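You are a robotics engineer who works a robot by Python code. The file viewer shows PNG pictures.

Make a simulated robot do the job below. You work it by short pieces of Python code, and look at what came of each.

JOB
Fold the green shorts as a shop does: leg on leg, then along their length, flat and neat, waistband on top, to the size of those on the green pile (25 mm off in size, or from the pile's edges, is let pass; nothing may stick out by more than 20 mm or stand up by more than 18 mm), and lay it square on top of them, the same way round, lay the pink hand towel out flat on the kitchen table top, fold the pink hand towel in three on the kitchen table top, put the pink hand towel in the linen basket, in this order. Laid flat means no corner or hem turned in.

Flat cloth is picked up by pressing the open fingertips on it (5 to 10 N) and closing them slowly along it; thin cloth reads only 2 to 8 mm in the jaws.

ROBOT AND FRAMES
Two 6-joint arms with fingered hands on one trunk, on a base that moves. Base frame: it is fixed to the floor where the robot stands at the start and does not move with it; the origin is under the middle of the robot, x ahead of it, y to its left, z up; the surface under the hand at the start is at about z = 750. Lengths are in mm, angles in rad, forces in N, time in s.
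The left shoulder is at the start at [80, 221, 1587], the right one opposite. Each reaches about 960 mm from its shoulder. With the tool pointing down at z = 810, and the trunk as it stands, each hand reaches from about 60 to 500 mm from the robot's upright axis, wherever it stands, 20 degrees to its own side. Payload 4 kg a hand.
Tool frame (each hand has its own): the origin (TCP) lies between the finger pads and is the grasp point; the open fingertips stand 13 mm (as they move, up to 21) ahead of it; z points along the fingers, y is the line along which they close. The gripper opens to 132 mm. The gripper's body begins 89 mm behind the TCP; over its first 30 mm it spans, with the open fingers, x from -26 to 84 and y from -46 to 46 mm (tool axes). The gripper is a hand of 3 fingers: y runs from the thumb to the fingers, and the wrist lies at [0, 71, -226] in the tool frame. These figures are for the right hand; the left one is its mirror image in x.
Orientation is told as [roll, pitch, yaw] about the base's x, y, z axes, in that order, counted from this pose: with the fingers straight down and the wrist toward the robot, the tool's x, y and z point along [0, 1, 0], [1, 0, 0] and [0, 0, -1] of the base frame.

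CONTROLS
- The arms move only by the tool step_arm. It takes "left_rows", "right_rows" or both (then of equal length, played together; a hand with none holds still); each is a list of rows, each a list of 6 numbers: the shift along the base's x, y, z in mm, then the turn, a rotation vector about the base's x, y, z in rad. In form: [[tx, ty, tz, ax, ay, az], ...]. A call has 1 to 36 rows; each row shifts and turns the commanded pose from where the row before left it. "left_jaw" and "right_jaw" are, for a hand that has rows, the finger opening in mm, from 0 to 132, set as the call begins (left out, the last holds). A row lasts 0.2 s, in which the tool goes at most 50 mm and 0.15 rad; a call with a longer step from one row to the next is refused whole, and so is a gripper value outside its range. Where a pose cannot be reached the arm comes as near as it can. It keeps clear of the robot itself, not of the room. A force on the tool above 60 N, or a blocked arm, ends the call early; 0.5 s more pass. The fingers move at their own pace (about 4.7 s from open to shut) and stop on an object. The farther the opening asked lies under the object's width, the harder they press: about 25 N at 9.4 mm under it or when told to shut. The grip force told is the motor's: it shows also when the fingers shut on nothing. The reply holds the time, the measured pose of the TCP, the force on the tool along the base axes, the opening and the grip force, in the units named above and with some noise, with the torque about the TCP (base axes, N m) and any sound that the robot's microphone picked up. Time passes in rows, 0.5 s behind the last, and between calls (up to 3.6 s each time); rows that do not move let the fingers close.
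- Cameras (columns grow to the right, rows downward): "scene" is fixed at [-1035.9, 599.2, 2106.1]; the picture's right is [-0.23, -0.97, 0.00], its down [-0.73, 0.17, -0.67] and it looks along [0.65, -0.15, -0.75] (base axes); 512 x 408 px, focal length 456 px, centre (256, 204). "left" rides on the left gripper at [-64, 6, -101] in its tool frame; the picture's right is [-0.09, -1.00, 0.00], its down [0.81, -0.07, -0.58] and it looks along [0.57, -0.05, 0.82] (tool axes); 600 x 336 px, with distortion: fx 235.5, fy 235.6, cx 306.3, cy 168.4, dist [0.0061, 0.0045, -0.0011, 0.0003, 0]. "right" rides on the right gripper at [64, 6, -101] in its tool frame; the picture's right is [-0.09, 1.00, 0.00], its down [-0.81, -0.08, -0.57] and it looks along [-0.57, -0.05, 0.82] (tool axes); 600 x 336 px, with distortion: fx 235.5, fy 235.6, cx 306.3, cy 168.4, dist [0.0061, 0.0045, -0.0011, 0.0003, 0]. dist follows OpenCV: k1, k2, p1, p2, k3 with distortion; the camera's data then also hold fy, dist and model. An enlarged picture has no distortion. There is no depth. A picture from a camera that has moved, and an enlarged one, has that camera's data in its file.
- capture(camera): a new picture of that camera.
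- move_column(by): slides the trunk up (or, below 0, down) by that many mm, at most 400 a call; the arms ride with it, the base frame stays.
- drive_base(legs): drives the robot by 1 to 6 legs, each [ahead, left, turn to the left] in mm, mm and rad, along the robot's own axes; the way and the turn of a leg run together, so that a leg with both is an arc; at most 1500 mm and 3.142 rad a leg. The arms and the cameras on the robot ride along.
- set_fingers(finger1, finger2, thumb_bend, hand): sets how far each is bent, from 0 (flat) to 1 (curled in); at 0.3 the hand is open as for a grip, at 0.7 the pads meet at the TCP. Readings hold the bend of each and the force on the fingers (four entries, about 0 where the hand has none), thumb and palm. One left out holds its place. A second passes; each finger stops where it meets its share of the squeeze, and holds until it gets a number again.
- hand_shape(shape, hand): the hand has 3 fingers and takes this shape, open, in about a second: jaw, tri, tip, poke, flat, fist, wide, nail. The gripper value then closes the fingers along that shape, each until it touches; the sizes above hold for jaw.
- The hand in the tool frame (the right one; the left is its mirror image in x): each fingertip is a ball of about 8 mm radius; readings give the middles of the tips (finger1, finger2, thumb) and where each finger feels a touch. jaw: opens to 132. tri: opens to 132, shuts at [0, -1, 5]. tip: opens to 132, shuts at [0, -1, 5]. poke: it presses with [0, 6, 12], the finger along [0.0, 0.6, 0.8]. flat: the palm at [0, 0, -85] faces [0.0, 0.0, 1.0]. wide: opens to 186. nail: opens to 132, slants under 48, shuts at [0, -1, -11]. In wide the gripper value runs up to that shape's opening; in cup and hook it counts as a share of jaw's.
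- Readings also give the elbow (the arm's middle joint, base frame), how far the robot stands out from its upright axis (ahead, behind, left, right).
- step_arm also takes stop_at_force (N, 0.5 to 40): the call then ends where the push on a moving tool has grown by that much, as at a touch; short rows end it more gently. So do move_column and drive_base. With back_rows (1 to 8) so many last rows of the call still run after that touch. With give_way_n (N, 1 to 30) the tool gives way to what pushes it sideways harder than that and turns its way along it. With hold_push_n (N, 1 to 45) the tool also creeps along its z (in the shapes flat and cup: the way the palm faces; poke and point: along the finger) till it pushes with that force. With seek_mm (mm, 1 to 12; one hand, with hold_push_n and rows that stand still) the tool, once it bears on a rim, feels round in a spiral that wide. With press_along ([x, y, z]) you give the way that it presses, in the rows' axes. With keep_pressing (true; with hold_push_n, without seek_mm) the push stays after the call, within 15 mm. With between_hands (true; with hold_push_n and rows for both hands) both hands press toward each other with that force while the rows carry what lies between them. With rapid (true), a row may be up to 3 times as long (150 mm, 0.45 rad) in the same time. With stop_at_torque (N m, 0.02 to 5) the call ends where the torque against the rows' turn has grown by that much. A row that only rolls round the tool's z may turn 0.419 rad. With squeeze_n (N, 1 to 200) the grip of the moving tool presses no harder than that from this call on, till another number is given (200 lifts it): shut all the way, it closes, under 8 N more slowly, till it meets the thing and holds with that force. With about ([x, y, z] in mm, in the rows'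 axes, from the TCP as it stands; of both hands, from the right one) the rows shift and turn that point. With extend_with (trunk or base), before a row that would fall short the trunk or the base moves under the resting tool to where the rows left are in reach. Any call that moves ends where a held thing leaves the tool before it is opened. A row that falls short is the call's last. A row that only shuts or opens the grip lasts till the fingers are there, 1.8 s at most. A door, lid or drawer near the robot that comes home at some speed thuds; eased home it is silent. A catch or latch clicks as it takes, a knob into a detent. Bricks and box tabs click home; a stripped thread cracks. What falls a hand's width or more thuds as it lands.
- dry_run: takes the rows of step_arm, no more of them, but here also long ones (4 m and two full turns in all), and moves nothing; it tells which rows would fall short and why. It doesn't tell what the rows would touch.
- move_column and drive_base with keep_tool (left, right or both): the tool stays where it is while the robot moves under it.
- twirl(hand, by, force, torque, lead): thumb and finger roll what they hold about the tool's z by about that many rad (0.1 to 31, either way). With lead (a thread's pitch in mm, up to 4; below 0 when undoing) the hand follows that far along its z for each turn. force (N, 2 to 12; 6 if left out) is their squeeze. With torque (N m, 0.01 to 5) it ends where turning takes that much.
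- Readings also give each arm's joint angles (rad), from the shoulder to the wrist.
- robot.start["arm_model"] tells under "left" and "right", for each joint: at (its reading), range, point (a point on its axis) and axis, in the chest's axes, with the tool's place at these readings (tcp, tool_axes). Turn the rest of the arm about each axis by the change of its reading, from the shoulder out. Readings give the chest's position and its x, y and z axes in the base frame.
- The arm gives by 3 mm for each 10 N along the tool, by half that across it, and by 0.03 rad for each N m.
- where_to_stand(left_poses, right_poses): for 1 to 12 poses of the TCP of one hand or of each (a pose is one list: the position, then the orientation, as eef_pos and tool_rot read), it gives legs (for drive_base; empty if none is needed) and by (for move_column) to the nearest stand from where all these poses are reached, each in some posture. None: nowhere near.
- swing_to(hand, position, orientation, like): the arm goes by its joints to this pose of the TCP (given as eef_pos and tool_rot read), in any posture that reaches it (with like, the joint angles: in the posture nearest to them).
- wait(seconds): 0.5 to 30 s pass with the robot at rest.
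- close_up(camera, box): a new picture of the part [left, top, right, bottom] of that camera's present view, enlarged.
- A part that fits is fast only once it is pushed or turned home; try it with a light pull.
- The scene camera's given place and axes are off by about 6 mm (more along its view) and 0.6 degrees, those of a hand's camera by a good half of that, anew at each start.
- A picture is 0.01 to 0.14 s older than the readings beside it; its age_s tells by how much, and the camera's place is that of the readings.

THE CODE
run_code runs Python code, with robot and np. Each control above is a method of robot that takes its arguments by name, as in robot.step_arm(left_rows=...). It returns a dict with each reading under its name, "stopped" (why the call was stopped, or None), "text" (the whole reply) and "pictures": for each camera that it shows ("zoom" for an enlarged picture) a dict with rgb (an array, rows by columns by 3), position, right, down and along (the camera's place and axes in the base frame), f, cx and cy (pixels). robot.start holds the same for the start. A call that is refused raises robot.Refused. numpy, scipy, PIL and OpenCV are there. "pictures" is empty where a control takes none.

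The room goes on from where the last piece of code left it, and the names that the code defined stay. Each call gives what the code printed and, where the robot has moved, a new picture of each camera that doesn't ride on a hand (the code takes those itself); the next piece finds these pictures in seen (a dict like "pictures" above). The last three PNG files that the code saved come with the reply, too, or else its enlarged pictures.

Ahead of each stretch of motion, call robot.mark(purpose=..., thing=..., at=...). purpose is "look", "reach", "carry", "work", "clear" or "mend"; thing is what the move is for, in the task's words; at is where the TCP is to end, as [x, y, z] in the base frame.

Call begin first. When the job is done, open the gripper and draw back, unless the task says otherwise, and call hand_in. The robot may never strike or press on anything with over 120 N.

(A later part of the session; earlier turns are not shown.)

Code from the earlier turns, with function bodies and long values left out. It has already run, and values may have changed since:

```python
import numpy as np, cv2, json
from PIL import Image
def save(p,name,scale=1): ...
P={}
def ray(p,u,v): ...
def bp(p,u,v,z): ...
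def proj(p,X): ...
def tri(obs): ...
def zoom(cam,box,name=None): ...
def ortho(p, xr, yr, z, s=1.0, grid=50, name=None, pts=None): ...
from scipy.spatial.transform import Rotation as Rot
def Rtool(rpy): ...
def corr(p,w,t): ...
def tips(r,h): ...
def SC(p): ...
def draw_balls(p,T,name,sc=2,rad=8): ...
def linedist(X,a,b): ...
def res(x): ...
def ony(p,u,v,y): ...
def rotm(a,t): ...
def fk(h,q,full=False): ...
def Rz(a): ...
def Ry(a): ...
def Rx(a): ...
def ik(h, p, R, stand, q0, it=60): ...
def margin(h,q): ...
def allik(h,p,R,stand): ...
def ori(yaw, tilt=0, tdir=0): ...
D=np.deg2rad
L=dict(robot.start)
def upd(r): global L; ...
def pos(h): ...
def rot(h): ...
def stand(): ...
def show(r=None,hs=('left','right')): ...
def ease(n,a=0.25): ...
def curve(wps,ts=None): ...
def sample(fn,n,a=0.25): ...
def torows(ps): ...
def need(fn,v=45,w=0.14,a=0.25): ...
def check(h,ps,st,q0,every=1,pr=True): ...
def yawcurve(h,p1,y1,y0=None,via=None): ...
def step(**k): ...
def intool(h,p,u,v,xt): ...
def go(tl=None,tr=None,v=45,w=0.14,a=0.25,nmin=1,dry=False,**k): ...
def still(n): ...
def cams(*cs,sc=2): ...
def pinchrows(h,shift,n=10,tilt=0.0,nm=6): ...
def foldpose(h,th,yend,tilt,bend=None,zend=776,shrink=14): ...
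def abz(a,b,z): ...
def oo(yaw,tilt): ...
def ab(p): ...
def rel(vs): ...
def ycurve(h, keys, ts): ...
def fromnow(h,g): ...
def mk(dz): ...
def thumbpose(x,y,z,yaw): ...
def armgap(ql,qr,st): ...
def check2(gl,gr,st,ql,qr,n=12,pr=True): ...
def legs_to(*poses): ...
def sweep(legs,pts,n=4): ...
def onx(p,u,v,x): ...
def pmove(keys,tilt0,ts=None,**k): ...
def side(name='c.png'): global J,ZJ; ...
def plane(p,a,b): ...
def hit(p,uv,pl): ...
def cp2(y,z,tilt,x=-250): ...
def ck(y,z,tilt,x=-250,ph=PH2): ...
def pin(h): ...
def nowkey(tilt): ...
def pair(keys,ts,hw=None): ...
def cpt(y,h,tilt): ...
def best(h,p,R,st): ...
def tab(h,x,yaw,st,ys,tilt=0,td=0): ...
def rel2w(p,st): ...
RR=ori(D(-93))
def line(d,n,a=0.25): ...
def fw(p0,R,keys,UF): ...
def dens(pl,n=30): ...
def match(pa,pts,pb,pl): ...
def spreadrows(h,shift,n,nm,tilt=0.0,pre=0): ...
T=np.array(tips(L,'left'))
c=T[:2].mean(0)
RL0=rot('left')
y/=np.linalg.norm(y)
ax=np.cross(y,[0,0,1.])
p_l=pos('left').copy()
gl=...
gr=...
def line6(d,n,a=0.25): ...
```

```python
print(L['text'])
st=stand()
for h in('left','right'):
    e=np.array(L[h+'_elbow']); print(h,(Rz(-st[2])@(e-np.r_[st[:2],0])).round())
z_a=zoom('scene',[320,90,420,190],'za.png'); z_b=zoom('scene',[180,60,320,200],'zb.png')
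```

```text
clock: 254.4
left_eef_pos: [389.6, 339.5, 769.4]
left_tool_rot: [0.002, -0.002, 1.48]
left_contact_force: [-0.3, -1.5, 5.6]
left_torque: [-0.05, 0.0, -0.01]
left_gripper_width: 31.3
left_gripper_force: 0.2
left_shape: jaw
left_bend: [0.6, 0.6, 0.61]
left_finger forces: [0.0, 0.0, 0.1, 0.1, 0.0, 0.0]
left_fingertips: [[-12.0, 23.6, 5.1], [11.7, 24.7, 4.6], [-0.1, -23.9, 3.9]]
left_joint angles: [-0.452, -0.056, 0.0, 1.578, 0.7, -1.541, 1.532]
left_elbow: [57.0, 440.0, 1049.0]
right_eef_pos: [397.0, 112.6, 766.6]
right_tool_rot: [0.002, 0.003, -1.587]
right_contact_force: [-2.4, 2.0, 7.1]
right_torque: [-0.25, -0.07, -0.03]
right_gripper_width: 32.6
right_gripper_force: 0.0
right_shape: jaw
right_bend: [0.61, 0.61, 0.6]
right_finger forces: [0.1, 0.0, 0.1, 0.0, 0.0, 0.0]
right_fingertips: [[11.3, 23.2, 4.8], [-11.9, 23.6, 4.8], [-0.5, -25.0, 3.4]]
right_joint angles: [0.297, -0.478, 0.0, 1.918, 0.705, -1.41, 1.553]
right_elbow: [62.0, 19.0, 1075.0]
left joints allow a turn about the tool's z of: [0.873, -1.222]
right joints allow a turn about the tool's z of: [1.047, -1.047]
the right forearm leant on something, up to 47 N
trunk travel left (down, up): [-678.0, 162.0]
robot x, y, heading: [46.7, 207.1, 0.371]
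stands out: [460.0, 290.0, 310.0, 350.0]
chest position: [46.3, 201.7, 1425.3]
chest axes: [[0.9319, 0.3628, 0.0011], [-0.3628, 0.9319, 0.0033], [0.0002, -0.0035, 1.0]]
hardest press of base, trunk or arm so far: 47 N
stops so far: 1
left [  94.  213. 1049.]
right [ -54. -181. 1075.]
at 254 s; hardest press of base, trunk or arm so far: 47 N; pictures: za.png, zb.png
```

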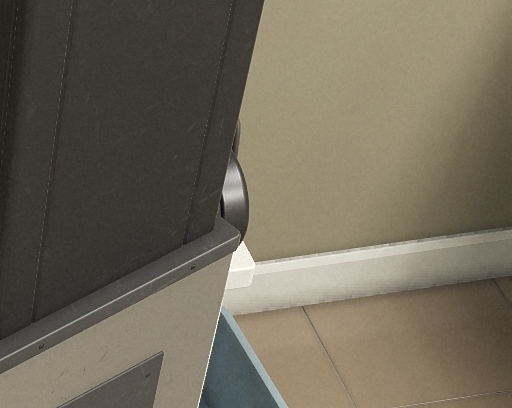

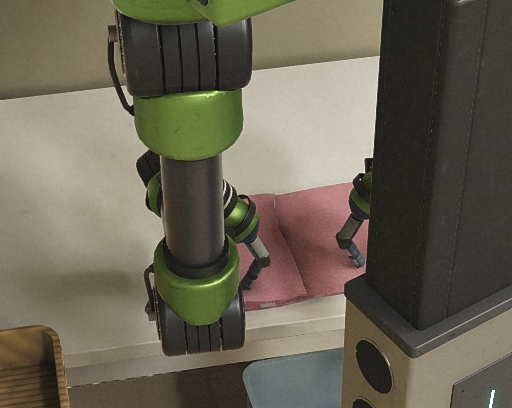

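```python
print('NR',bp(P['right'],735/2,406/2,755).round())
robot.mark(purpose='reach',thing='pink hand towel',at=[572,104,767])
gl=curve([(pos('left'),rot('left')),(np.array([390,338,795.]),ori(D(86))),(np.array([388,280,825.]),ori(D(88))),(np.array([384,170,825.]),ori(D(88)))])
gr=curve([(pos('right'),rot('right')),(np.array([400,114,782.]),ori(D(-92))),(np.array([470,128,815.]),ori(D(-92))),(np.array([572,150,825.]),ori(D(-92)))])
ql,qr,w=check2(gl,gr,stand(),L['left_joint angles'],L['right_joint angles'],n=6)
r=go(gl,gr,v=35); show(); print([l for l in L['text'].split('\n') if 'leant' in l or 'chest' in l or 'hardest' in l])
cams(); zt=zoom('scene',[215,115,295,180],'zt.png')
```

```text
NR [352.  78. 755.]
0.0 L 0 [-0.46 -0.05  1.57  0.7  -1.54  1.54] [  58.  439. 1050.] [396. 409. 995.] R 0 [ 0.31 -0.48  1.92  0.71 -1.42  1.54] [  62.   21. 1075.] gap 227
0.17 L 0 [-0.47 -0.07  1.68  0.7  -1.58  1.62] [  53.  440. 1049.] [ 395.  406. 1026.] R 0 [ 0.29 -0.46  1.98  0.7  -1.46  1.63] [  68.   19. 1073.] gap 220
0.33 L 0 [-0.55 -0.07  1.73  0.69 -1.56  1.74] [  54.  439. 1049.] [ 392.  377. 1045.] R 0 [ 0.28 -0.38  1.97  0.69 -1.51  1.69] [  97.   20. 1063.] gap 191
0.5 L 0 [-0.65 -0.05  1.73  0.68 -1.5   1.83] [  59.  436. 1050.] [ 390.  342. 1051.] R 0 [ 0.26 -0.29  1.93  0.69 -1.54  1.72] [ 130.   22. 1055.] gap 167
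0.67 L 0 [-0.73 -0.03  1.71  0.66 -1.45  1.89] [  67.  431. 1050.] [ 389.  309. 1051.] R 0 [ 0.25 -0.2   1.87  0.69 -1.55  1.75] [ 162.   25. 1050.] gap 158
0.83 L 0 [-0.82  0.01  1.67  0.64 -1.4   1.96] [  77.  424. 1051.] [ 388.  276. 1051.] R 0 [ 0.24 -0.12  1.8   0.68 -1.56  1.77] [ 195.   29. 1048.] gap 166
1.0 L 0 [-0.9   0.05  1.63  0.62 -1.35  2.02] [  89.  413. 1053.] [ 387.  241. 1051.] R 0 [ 0.24 -0.03  1.71  0.68 -1.55  1.77] [ 228.   33. 1050.] gap 150
t 257.3 stopped None stand [  46.7    207.2      0.371 1425.2  ]
  left [384.9 173.4 822.6] [0.005 0.002 1.534] F [1.1, 0.2, 0.6] w 31.6 g 0.0 q [-0.89  0.04  0.    1.63  0.63 -1.35  2.01]
  right [573.8 150.7 823.2] [-0.004 -0.002 -1.613] F [-0.4, 0.1, 0.2] w 31.3 g 0.0 q [ 0.23 -0.02  0.    1.71  0.68 -1.54  1.78]
['the right forearm leant on something, up to 48 N', 'chest position: [48.4, 206.2, 1425.2]', 'chest axes: [[0.9319, 0.3628, -0.0015], [-0.3628, 0.9319, 0.0007], [0.0017, -0.0001, 1.0]]', 'hardest press of base, trunk or arm so far: 48 N']
at 257 s; hardest press of base, trunk or arm so far: 48 N; pictures: scene, left.png, right.png, zt.png
```

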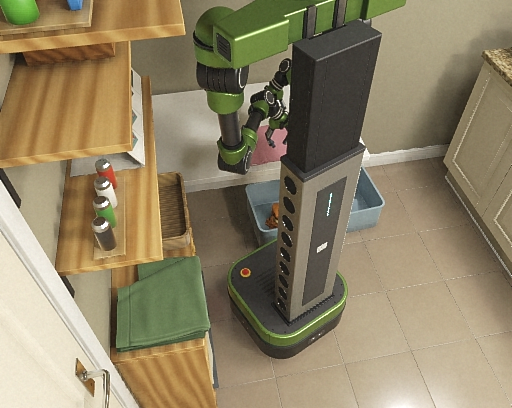

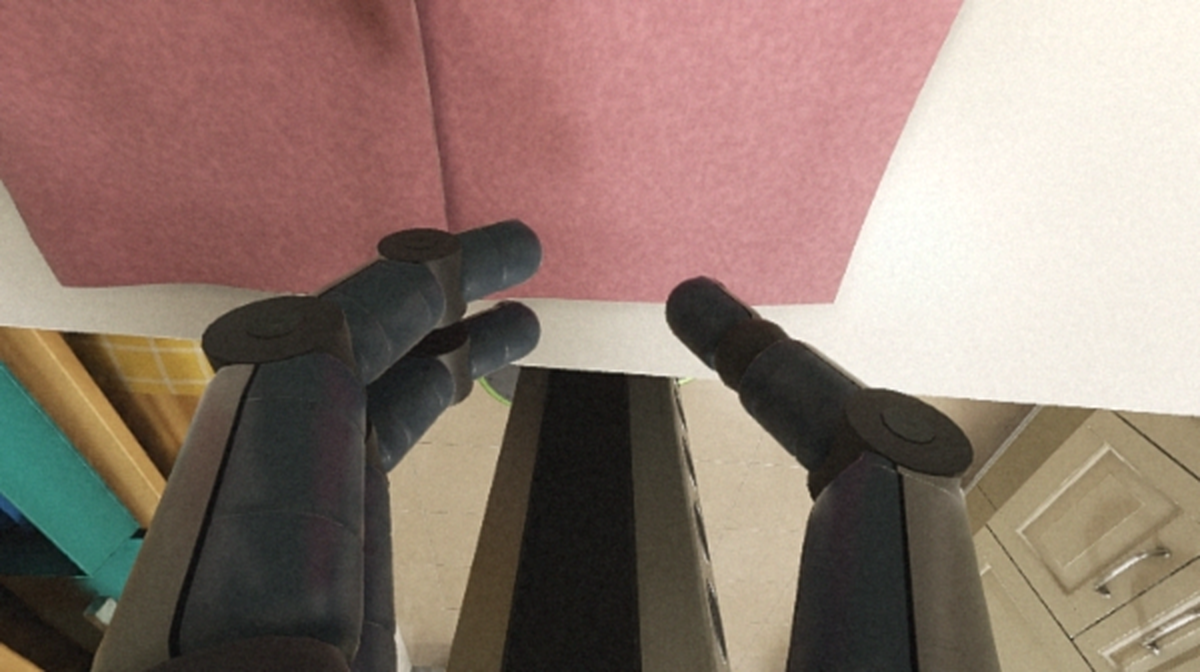

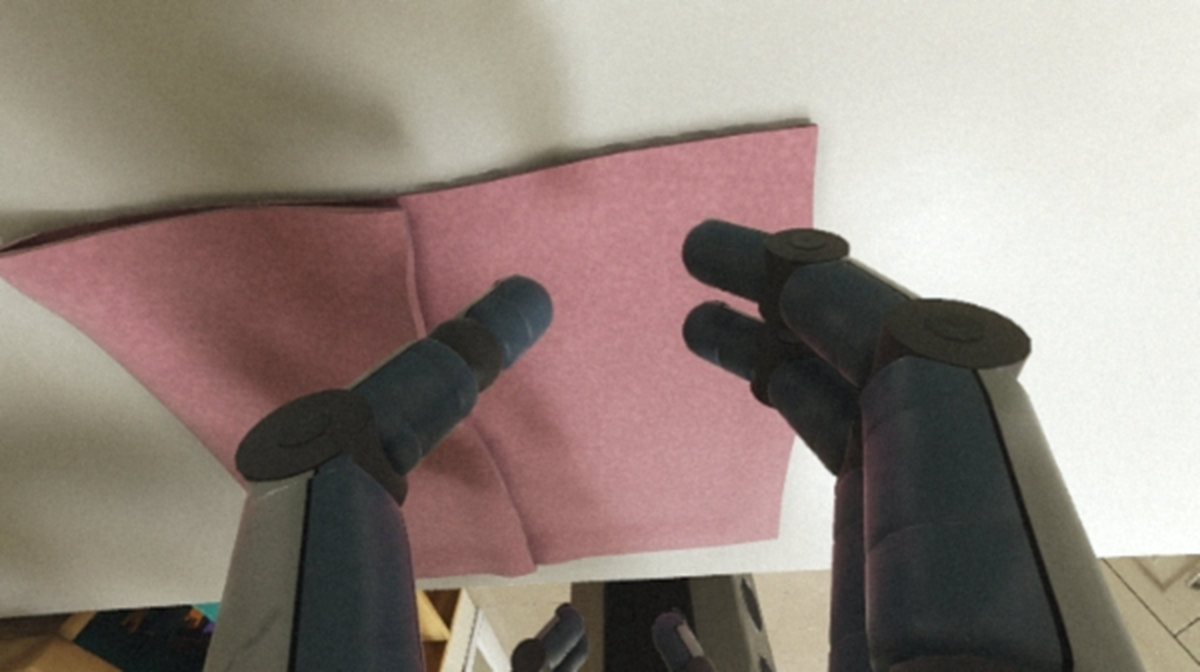

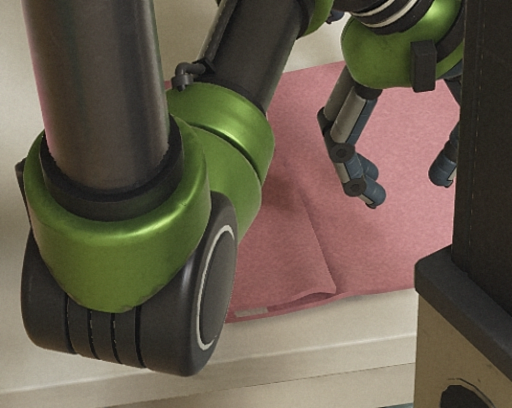

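```python
I1=ortho(P['right'],(300,650),(40,430),758,2); I2=ortho(P['left'],(300,650),(40,430),758,2)
I=Image.new('RGB',(I1.width*2,I1.height)); I.paste(I1,(0,0)); I.paste(I2,(I1.width,0)); I.save('o.png')
b=lambda c,u,v,z:bp(P[c],u/2,v/2,z).round()
print('NR',tri([(P['left'],834/2,302/2),(P['right'],777/2,538/2)]),'FR',b('right',817,126,756))
print('E1 far',b('right',402,209,761),'E1 near',b('right',533,573,762),tri([(P['right'],533/2,573/2),(SC(zt),334,291)]),'mid',b('right',425,335,761),b('right',490,450,761))
print('F1 near',b('left',62,286,763),b('left',0,185,763),'far',b('right',0,255,763),b('right',90,335,763),b('right',235,475,763))
```

```text
NR (array([353.48611398,  77.7909804 , 754.81524671]), [1.0, 1.0]) FR [596.  80. 756.]
E1 far [589. 224. 761.] E1 near [345. 234. 762.] (array([346.71942062, 232.99204418, 762.86474481]), [0.8, 0.8]) mid [536. 236. 761.] [463. 229. 761.]
F1 near [348. 381. 763.] [387. 377. 763.] far [592. 374. 763.] [555. 370. 763.] [464. 365. 763.]
at 257 s; hardest press of base, trunk or arm so far: 48 N; pictures: o.png
```

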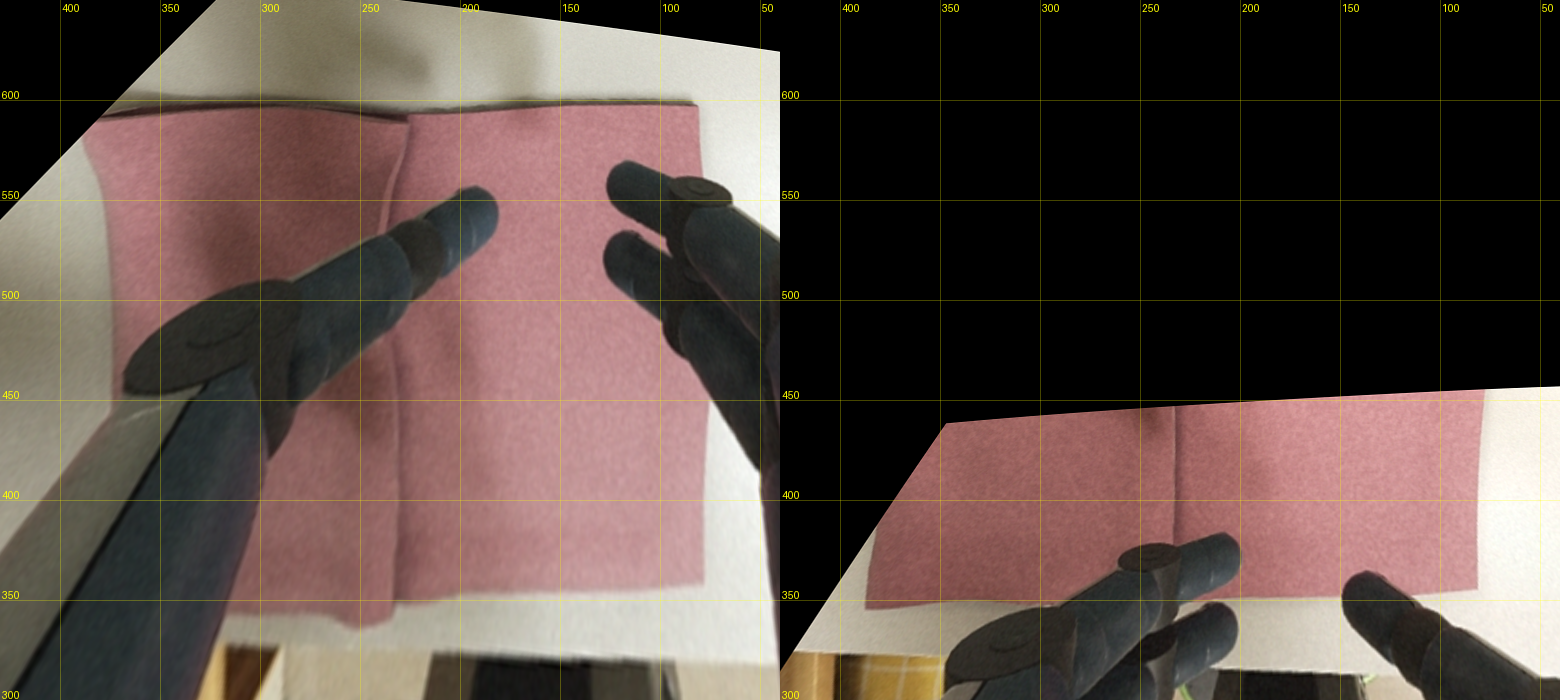

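```python
RL=ori(D(90)); RR=ori(D(-90))
st=stand()
def foldcurve(x0,x1,yaw,y0,yap,y1,zap=858,zend=789,T=45):
    ts=[0,0.06,0.27,0.5,0.76,1]
    ys=[y0,y0+9,(y0+yap)/2,yap,(yap+y1)/2+3,y1]; zs=[768,785,826,zap,(zap+zend)/2+3,zend]; tl=[0,0,4,14,33,T]
    keys=[(np.array([x0+(x1-x0)*t,y,z]),yaw,a,-90) for t,y,z,a in zip(ts,ys,zs,tl)]
    return ycurve(None,keys,ts)
gl=foldcurve(381,377,90,117,221,320); gr=foldcurve(568,564,-90,116,220,320)
ql,_=check('left',[(np.array([381,105,767.]),RL)],st,L['left_joint angles']); qr,_=check('right',[(np.array([568,104,767.]),RR)],st,L['right_joint angles'])
print(armgap(ql,qr,st))
check2(gl,gr,st,ql,qr,n=8)
```

```text
left 0 [381. 105. 767.] err 0.0 0.0 q [-1.03  0.15  1.33  0.61 -1.09  2.05] elb [ 115.  383. 1061.] wr [381. 176. 993.]
right 0 [568. 104. 767.] err 0.0 0.0 q [ 0.36 -0.03  1.54  0.7  -1.52  1.54] elb [ 229.   30. 1049.] wr [568.  33. 993.]
129.8304781554468
0.0 L 0 [-1.01  0.13  1.36  0.62 -1.11  2.04] [ 110.  389. 1059.] [381. 188. 994.] R 0 [ 0.33 -0.03  1.54  0.7  -1.5   1.57] [ 229.   31. 1049.] gap 134
0.12 L 0 [-0.97  0.08  1.51  0.61 -1.21  2.06] [  97.  403. 1055.] [ 381.  211. 1024.] R 0 [ 0.27 -0.03  1.64  0.68 -1.54  1.68] [ 226.   32. 1049.] gap 134
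0.25 L 0 [-0.89  0.02  1.63  0.68 -1.29  2.02] [  81.  418. 1052.] [ 380.  249. 1044.] R 0 [ 0.16 -0.02  1.71  0.62 -1.54  1.81] [ 230.   36. 1050.] gap 143
0.38 L 0 [-0.78 -0.03  1.74  0.77 -1.37  1.96] [  64.  431. 1050.] [ 380.  293. 1059.] R 0 [ 0.05  0.01  1.75  0.53 -1.56  1.94] [ 241.   43. 1051.] gap 154
0.5 L 0 [-0.65 -0.08  1.79  0.91 -1.43  1.85] [  48.  439. 1049.] [ 379.  344. 1060.] R 0 [-0.08  0.07  1.73  0.4  -1.59  2.07] [ 258.   57. 1054.] gap 166
0.62 L 0 [-0.49 -0.11  1.73  1.09 -1.48  1.67] [  38.  441. 1049.] [ 379.  400. 1028.] R 0 [-0.21  0.15  1.6   0.25 -1.58  2.17] [ 278.   80. 1060.] gap 178
0.75 L 0 [-0.34 -0.1   1.58  1.26 -1.57  1.48] [  41.  441. 1049.] [378. 452. 980.] R 0 [-0.32  0.25  1.38  0.1  -1.55  2.27] [ 301.  112. 1072.] gap 187
0.88 L 0 [-0.22 -0.06  1.41  1.36 -1.68  1.33] [  55.  443. 1049.] [378. 494. 939.] R 0 [-0.4   0.36  1.14  0.01 -1.5   2.34] [ 322.  148. 1089.] gap 187
1.0 L 0 [-0.11  0.    1.21  1.4  -1.78  1.19] [  79.  451. 1051.] [377. 530. 898.] R 0 [-0.46  0.52  0.81 -0.06 -1.39  2.42] [ 347.  191. 1118.] gap 187
at 257 s; hardest press of base, trunk or arm so far: 48 N; pictures: none, as the robot has not moved
```

```python
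def lean(): print([l for l in L['text'].split('\n') if 'leant' in l])
robot.mark(purpose='reach',thing='pink hand towel',at=[381,105,767])
r=go([((381,110,800),RL),((381,105.5,773),RL)],[((568,108,800),RR),((568,104.5,773),RR)],v=25,left_jaw=26,right_jaw=26); show(); lean()
r=step(left_rows=still(6),right_rows=still(6),hold_push_n=7); show(); lean()
print(np.round(tips(L,'left')),np.round(tips(L,'right')))
cams()
```

```text
t 259.6 stopped None stand [  46.7    207.2      0.371 1425.2  ]
  left [381.4 105.3 772.6] [-0.005  0.     1.574] F [1.0, -0.3, 0.3] w 25.8 g 0.1 q [-1.04  0.14  0.    1.36  0.6  -1.1   2.07]
  right [568.4 104.4 772.3] [-0.002  0.002 -1.569] F [-0.6, 0.6, 1.1] w 25.8 g 0.1 q [ 0.36 -0.03  0.    1.57  0.7  -1.54  1.56]
[]
t 261.5 stopped None stand [  46.7    207.1      0.371 1425.2  ]
  left [381.4 104.7 767.1] [-0.007  0.     1.574] F [0.0, 0.0, 7.5] w 26.5 g 0.1 q [-1.04  0.15  0.    1.34  0.6  -1.08  2.06]
  right [568.4 104.1 766.7] [-0.002  0.002 -1.569] F [-0.5, -0.1, 5.9] w 27.2 g 0.1 q [ 0.36 -0.03  0.    1.54  0.7  -1.52  1.54]
[]
[[393. 126. 763.]
 [370. 124. 762.]
 [381.  82. 763.]] [[580.  85. 762.]
 [557.  84. 762.]
 [568. 126. 762.]]
at 261 s; hardest press of base, trunk or arm so far: 48 N; pictures: scene, left.png, right.png
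```

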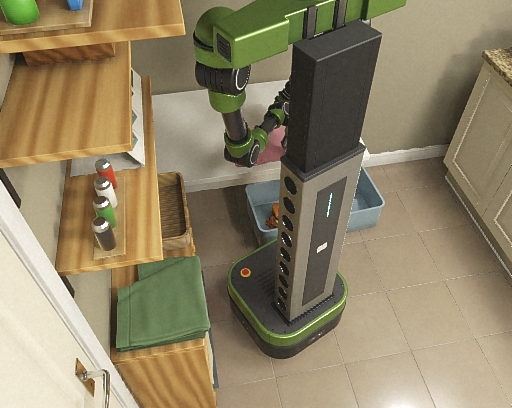

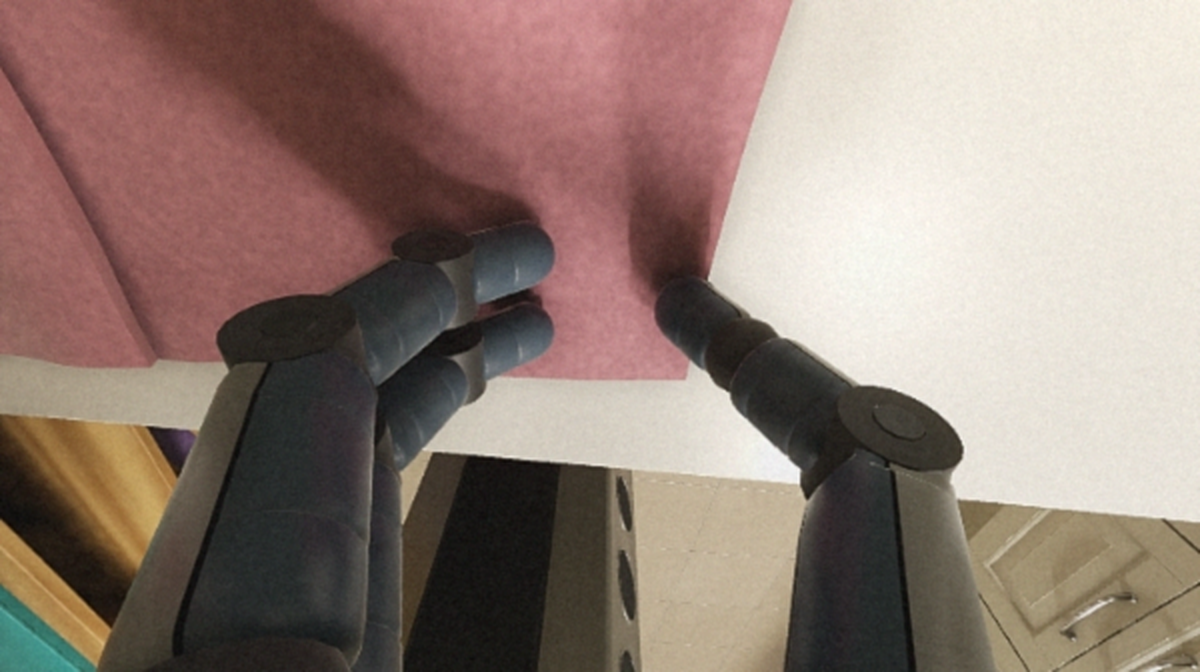

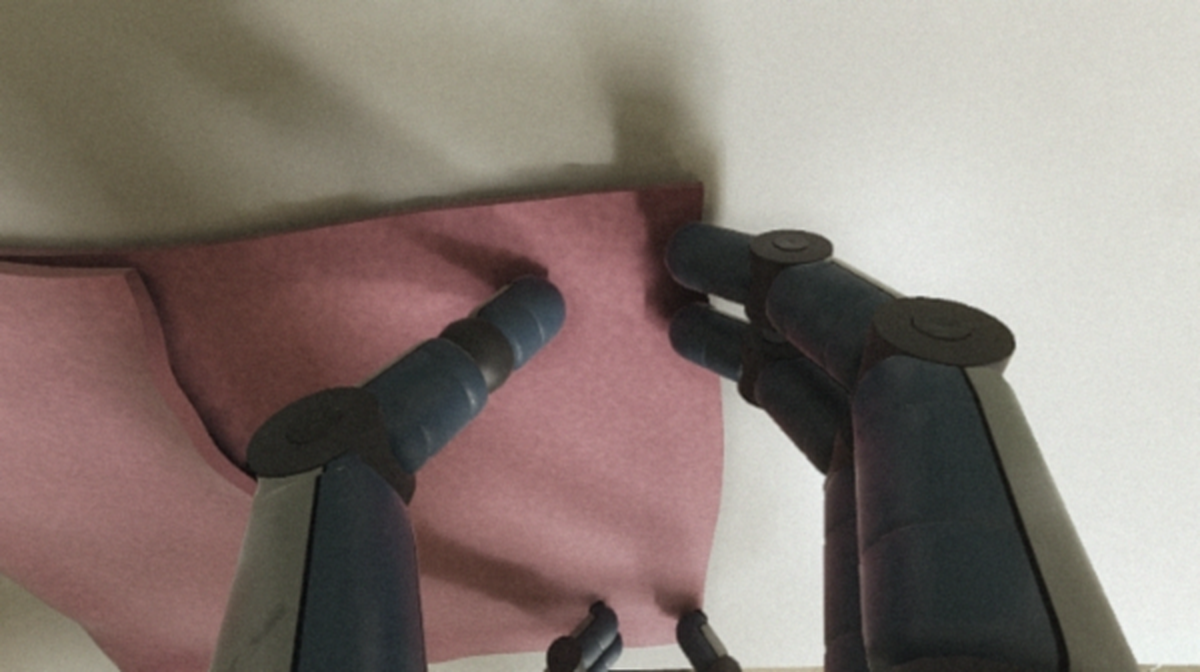

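```python
r=step(left_rows=pinchrows('left',11,n=9,nm=4),right_rows=pinchrows('right',-11,n=9,nm=4),left_jaw=0,right_jaw=0,hold_push_n=7,squeeze_n=14); show(); lean()
print(np.round(tips(L,'left')),np.round(tips(L,'right')))
cams()
b=lambda c,u,v,z:bp(P[c],u/2,v/2,z).round()
```

```text
t 263.9 stopped None stand [  46.7    207.1      0.371 1425.2  ]
  left [382.4 114.8 767.7] [-0.007  0.003  1.574] F [1.3, 0.5, 5.8] w 0.0 g 14.1 q [-1.02  0.13  0.    1.36  0.61 -1.1   2.04]
  right [568.4 115.4 767.2] [ 0.002 -0.002 -1.569] F [-0.1, -0.7, 5.6] w 1.4 g 14.2 q [ 0.33 -0.03  0.    1.55  0.7  -1.5   1.57]
[]
[[395. 119. 762.]
 [370. 118. 763.]
 [383. 104. 764.]] [[580. 107. 762.]
 [556. 106. 762.]
 [568. 122. 764.]]
at 264 s; hardest press of base, trunk or arm so far: 48 N; pictures: scene, left.png, right.png
```

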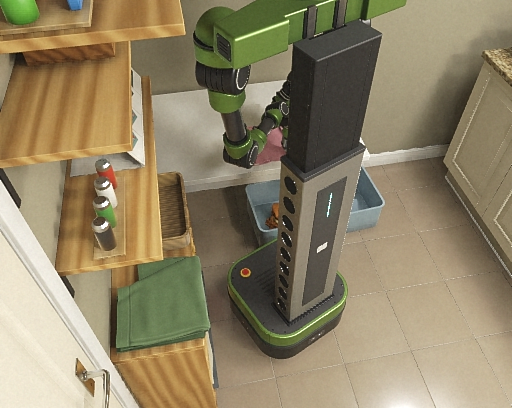

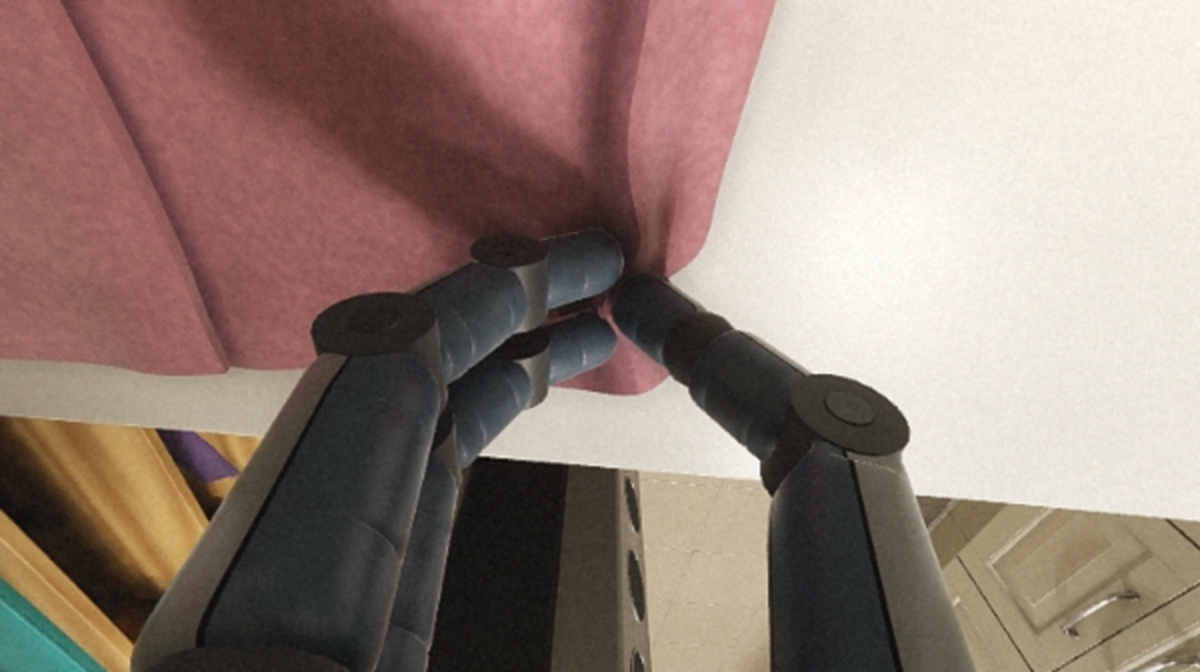

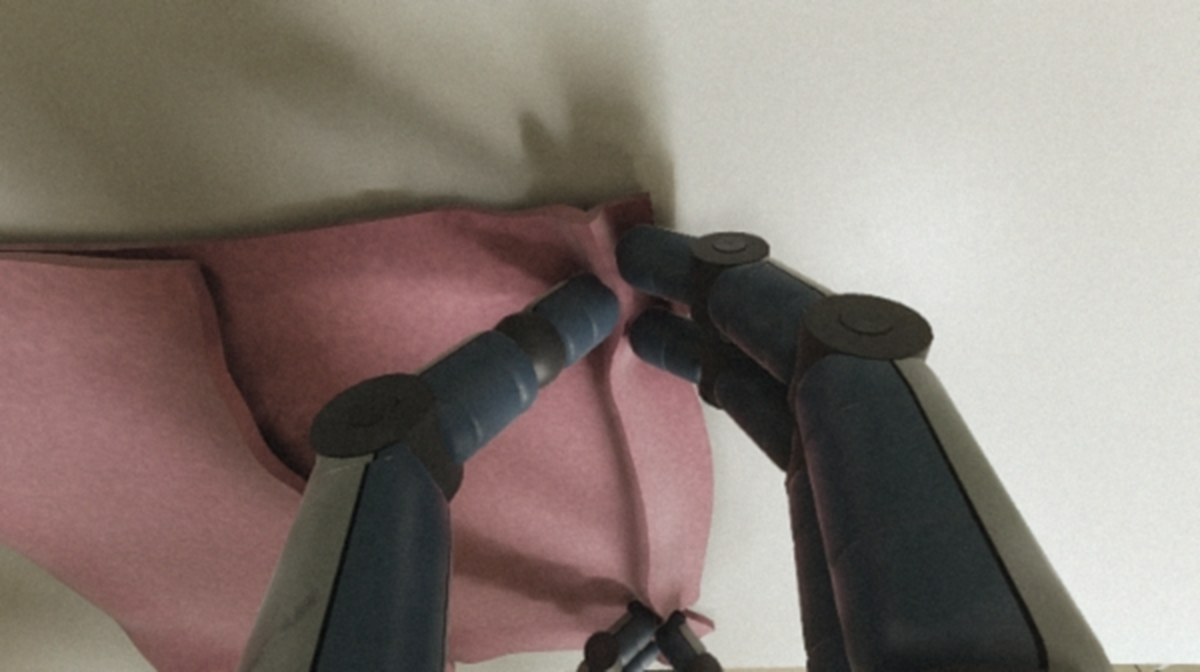

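```python
print('E1 near',b('left',226,373,762),'far',b('right',198,262,761))
robot.mark(purpose='work',thing='pink hand towel',at=[377,316,789])
def part(g,a,b_): return lambda s:g(a+(b_-a)*s)
GL=foldcurve(382,377,90,115,217,316); GR=foldcurve(568,564,-90,115,216,316)
r=go(fromnow('left',part(GL,0,0.5)),fromnow('right',part(GR,0,0.5)),v=22); show(); lean()
cams(); zt=zoom('scene',[215,115,295,180],'zt.png')
```

```text
E1 near [350. 223. 762.] far [590. 217. 761.]
t 267.1 stopped None stand [  46.7    207.2      0.371 1425.2  ]
  left [378.1 218.5 855.8] [0.009 0.244 1.573] F [1.1, -0.8, -0.2] w 0.0 g 13.6 q [-0.66 -0.08  0.    1.79  0.9  -1.43  1.86]
  right [565.4 215.5 855.5] [-0.002 -0.241 -1.567] F [1.1, 1.1, -0.1] w 1.7 g 14.3 q [-0.07  0.06  0.    1.74  0.41 -1.59  2.06]
[]
at 267 s; hardest press of base, trunk or arm so far: 48 N; pictures: scene, left.png, right.png, zt.png
```

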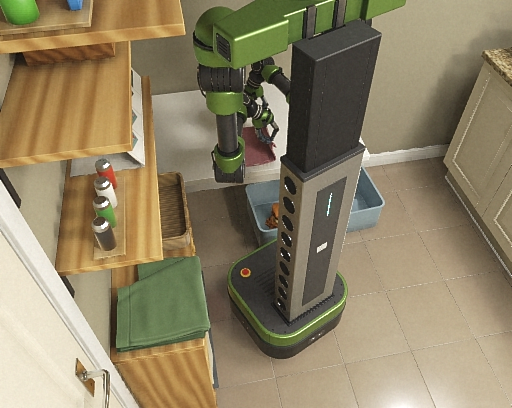

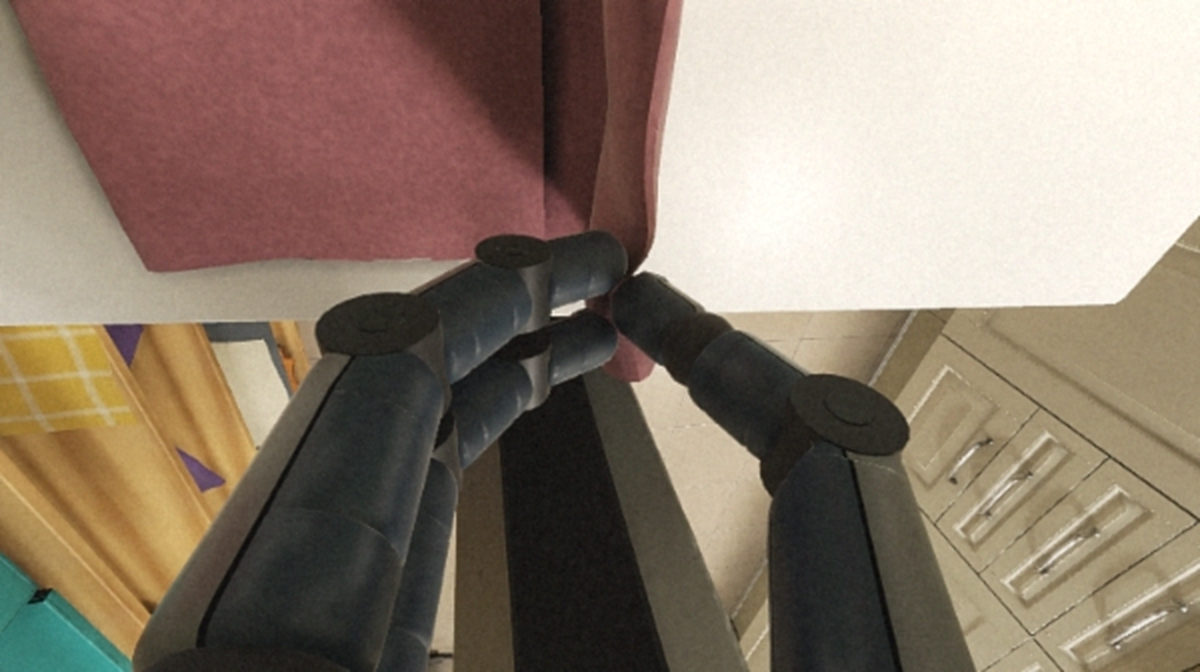

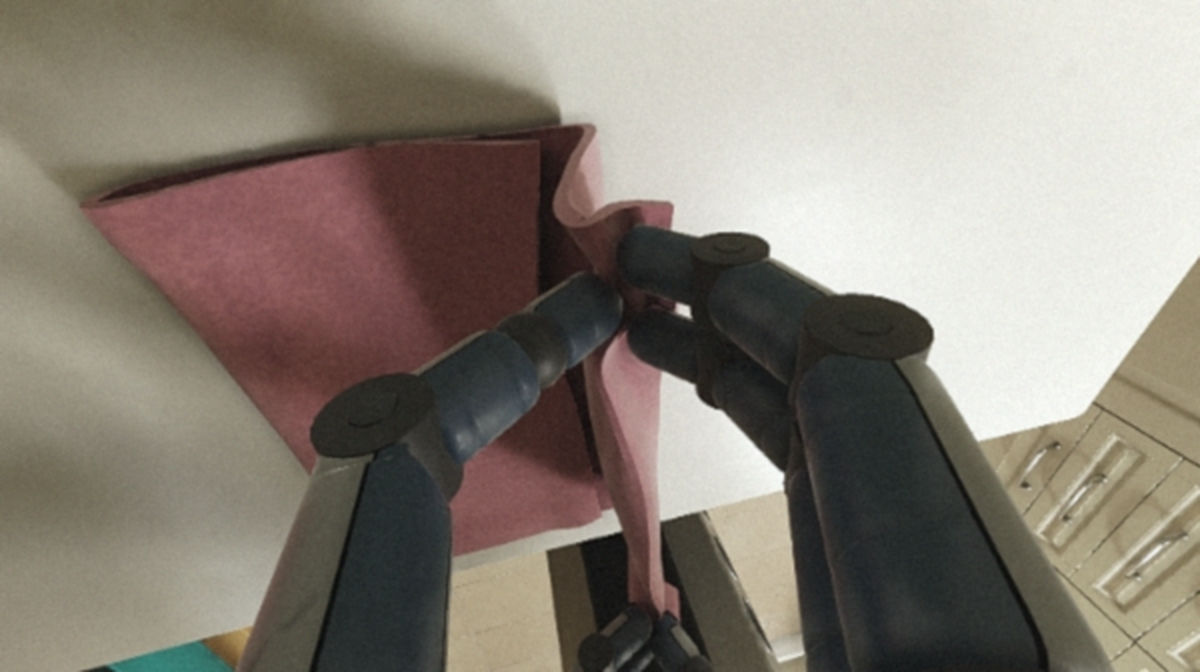

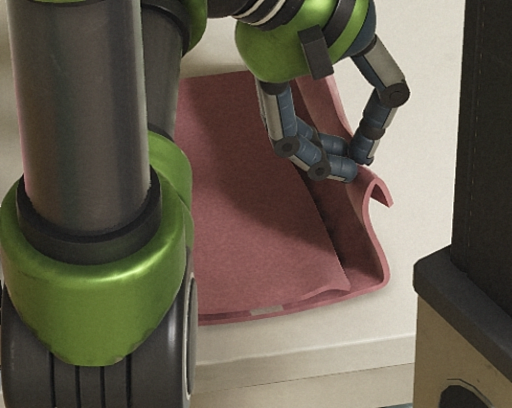

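```python
ZT=SC(zt)
pr=[(345,294),(365,288),(381,283),(386,272),(381,250),(372,226),(368,203),(371,185),(379,181),(386,191),(391,204)]
Q=np.array([onx(ZT,u,v,351) for u,v in pr]); print(Q.round(),np.cumsum(np.linalg.norm(np.diff(Q,axis=0),axis=1)).round())
print('E1 near',bp(ZT,349,288,762).round(),b('right',602,519,762),'far',b('right',539,142,761),'F1 near',b('left',148,270,763),'far',b('right',82,207,763),'foot far',b('right',592,126,756))
print(np.round(tips(L,'left')),np.round(tips(L,'right')))
```

```text
[[351. 223. 754.]
 [351. 209. 756.]
 [351. 198. 759.]
 [351. 194. 768.]
 [351. 199. 789.]
 [351. 205. 813.]
 [351. 209. 834.]
 [351. 207. 849.]
 [351. 202. 851.]
 [351. 196. 842.]
 [351. 193. 829.]] [ 14.  26.  36.  58.  82. 103. 119. 125. 136. 148.]
E1 near [348. 221. 762.] [346. 221. 762.] far [589. 220. 761.] F1 near [347. 367. 763.] far [590. 372. 763.] foot far [591. 198. 756.]
[[390. 221. 851.]
 [365. 220. 851.]
 [378. 207. 855.]] [[577. 206. 852.]
 [553. 206. 853.]
 [565. 222. 851.]]
at 267 s; hardest press of base, trunk or arm so far: 48 N; pictures: none, as the robot has not moved
```

```python
robot.mark(purpose='work',thing='pink hand towel',at=[377,313,789])
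GL=foldcurve(382,377,90,115,217,313); GR=foldcurve(568,564,-90,115,216,313)
r=go(fromnow('left',part(GL,0.5,1)),fromnow('right',part(GR,0.5,1)),v=20,w=0.1); show(); lean()
cams(); zt=zoom('scene',[225,125,285,175],'zt.png')
```

```text
t 270.1 stopped None stand [  46.7    207.2      0.371 1425.2  ]
  left [376.8 312.7 787.8] [-0.007  0.787  1.566] F [2.6, 0.1, -0.2] w 0.0 g 14.1 q [-0.14 -0.01  0.    1.23  1.41 -1.76  1.19]
  right [563.2 313.6 789.7] [ 0.002 -0.784 -1.574] F [1.2, 2.8, -1.3] w 1.4 g 14.2 q [-0.46  0.48  0.    0.88 -0.06 -1.42  2.41]
[]
at 270 s; hardest press of base, trunk or arm so far: 48 N; pictures: scene, left.png, right.png, zt.png
```

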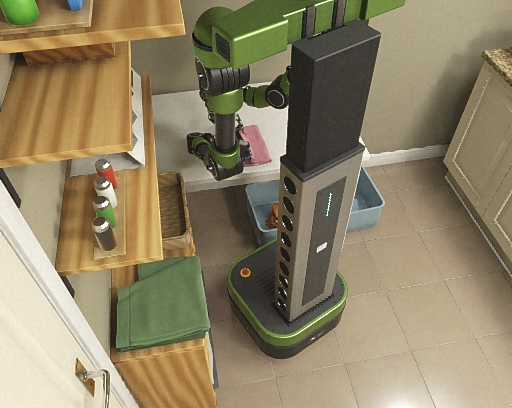

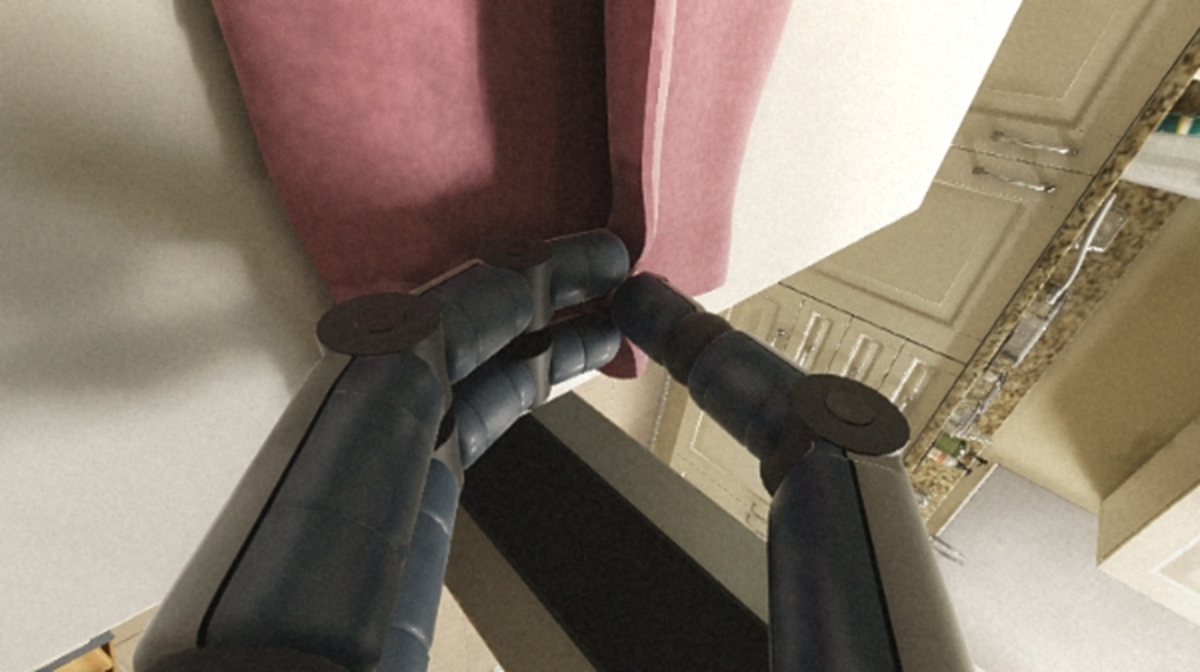

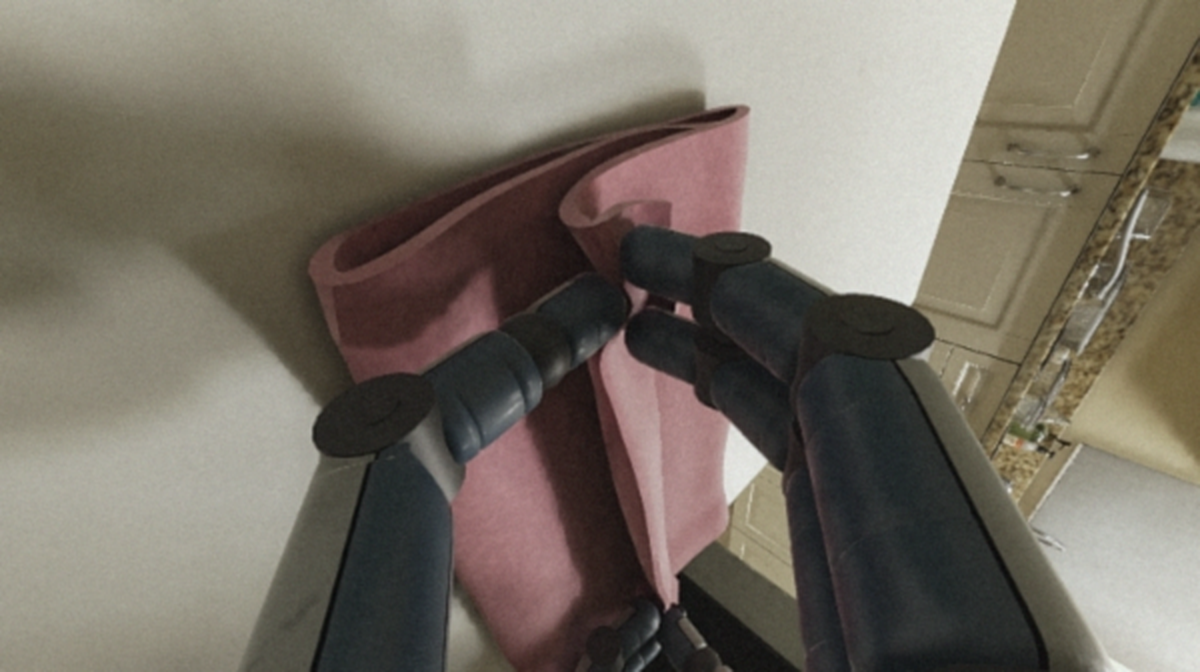

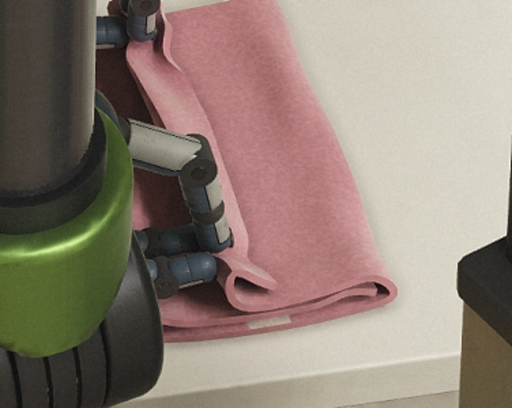

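```python
RLt=ori(D(90),D(49),D(-90)); RRt=ori(D(-90),D(49),D(-90))
r=go([((377,328,789),RLt)],[((563,328,790),RRt)],v=8,w=0.04); show()
robot.mark(purpose='clear',thing='pink hand towel',at=[377,362,806])
rows=rel([(0,2,0.5),(0,3,1.5),(0,4,2.5),(0,5,3),(0,6,3),(0,6,3),(0,5,2),(0,3,1.5)])
r=step(left_rows=rows,right_rows=rows,left_jaw=40,right_jaw=40); show(); lean()
cams(); zt=zoom('scene',[225,125,285,175],'zt.png')
```

```text
t 271.0 stopped None stand [  46.7    207.2      0.371 1425.2  ]
  left [377.3 328.  789.5] [-0.005  0.85   1.569] F [2.9, -1.2, -0.4] w 0.0 g 14.3 q [-0.08  0.02  0.    1.16  1.43 -1.83  1.16]
  right [562.9 329.1 789.4] [-0.002 -0.859 -1.566] F [1.3, 2.8, -1.8] w 1.4 g 13.8 q [-0.49  0.6   0.    0.64 -0.11 -1.36  2.46]
t 273.7 stopped None stand [  46.7    207.2      0.371 1425.2  ]
  left [376.8 361.9 806.2] [-0.003  0.852  1.571] F [2.1, -1.1, -0.8] w 41.5 g 0.1 q [ 0.01  0.03  0.    1.2   1.42 -1.92  1.2 ]
  right [563.4 362.1 806.7] [-0.002 -0.857 -1.565] F [2.4, 3.5, -1.3] w 40.1 g 0.1 q [-0.53  0.72  0.    0.49 -0.1  -1.33  2.5 ]
[]
at 274 s; hardest press of base, trunk or arm so far: 48 N; pictures: scene, left.png, right.png, zt.png
```

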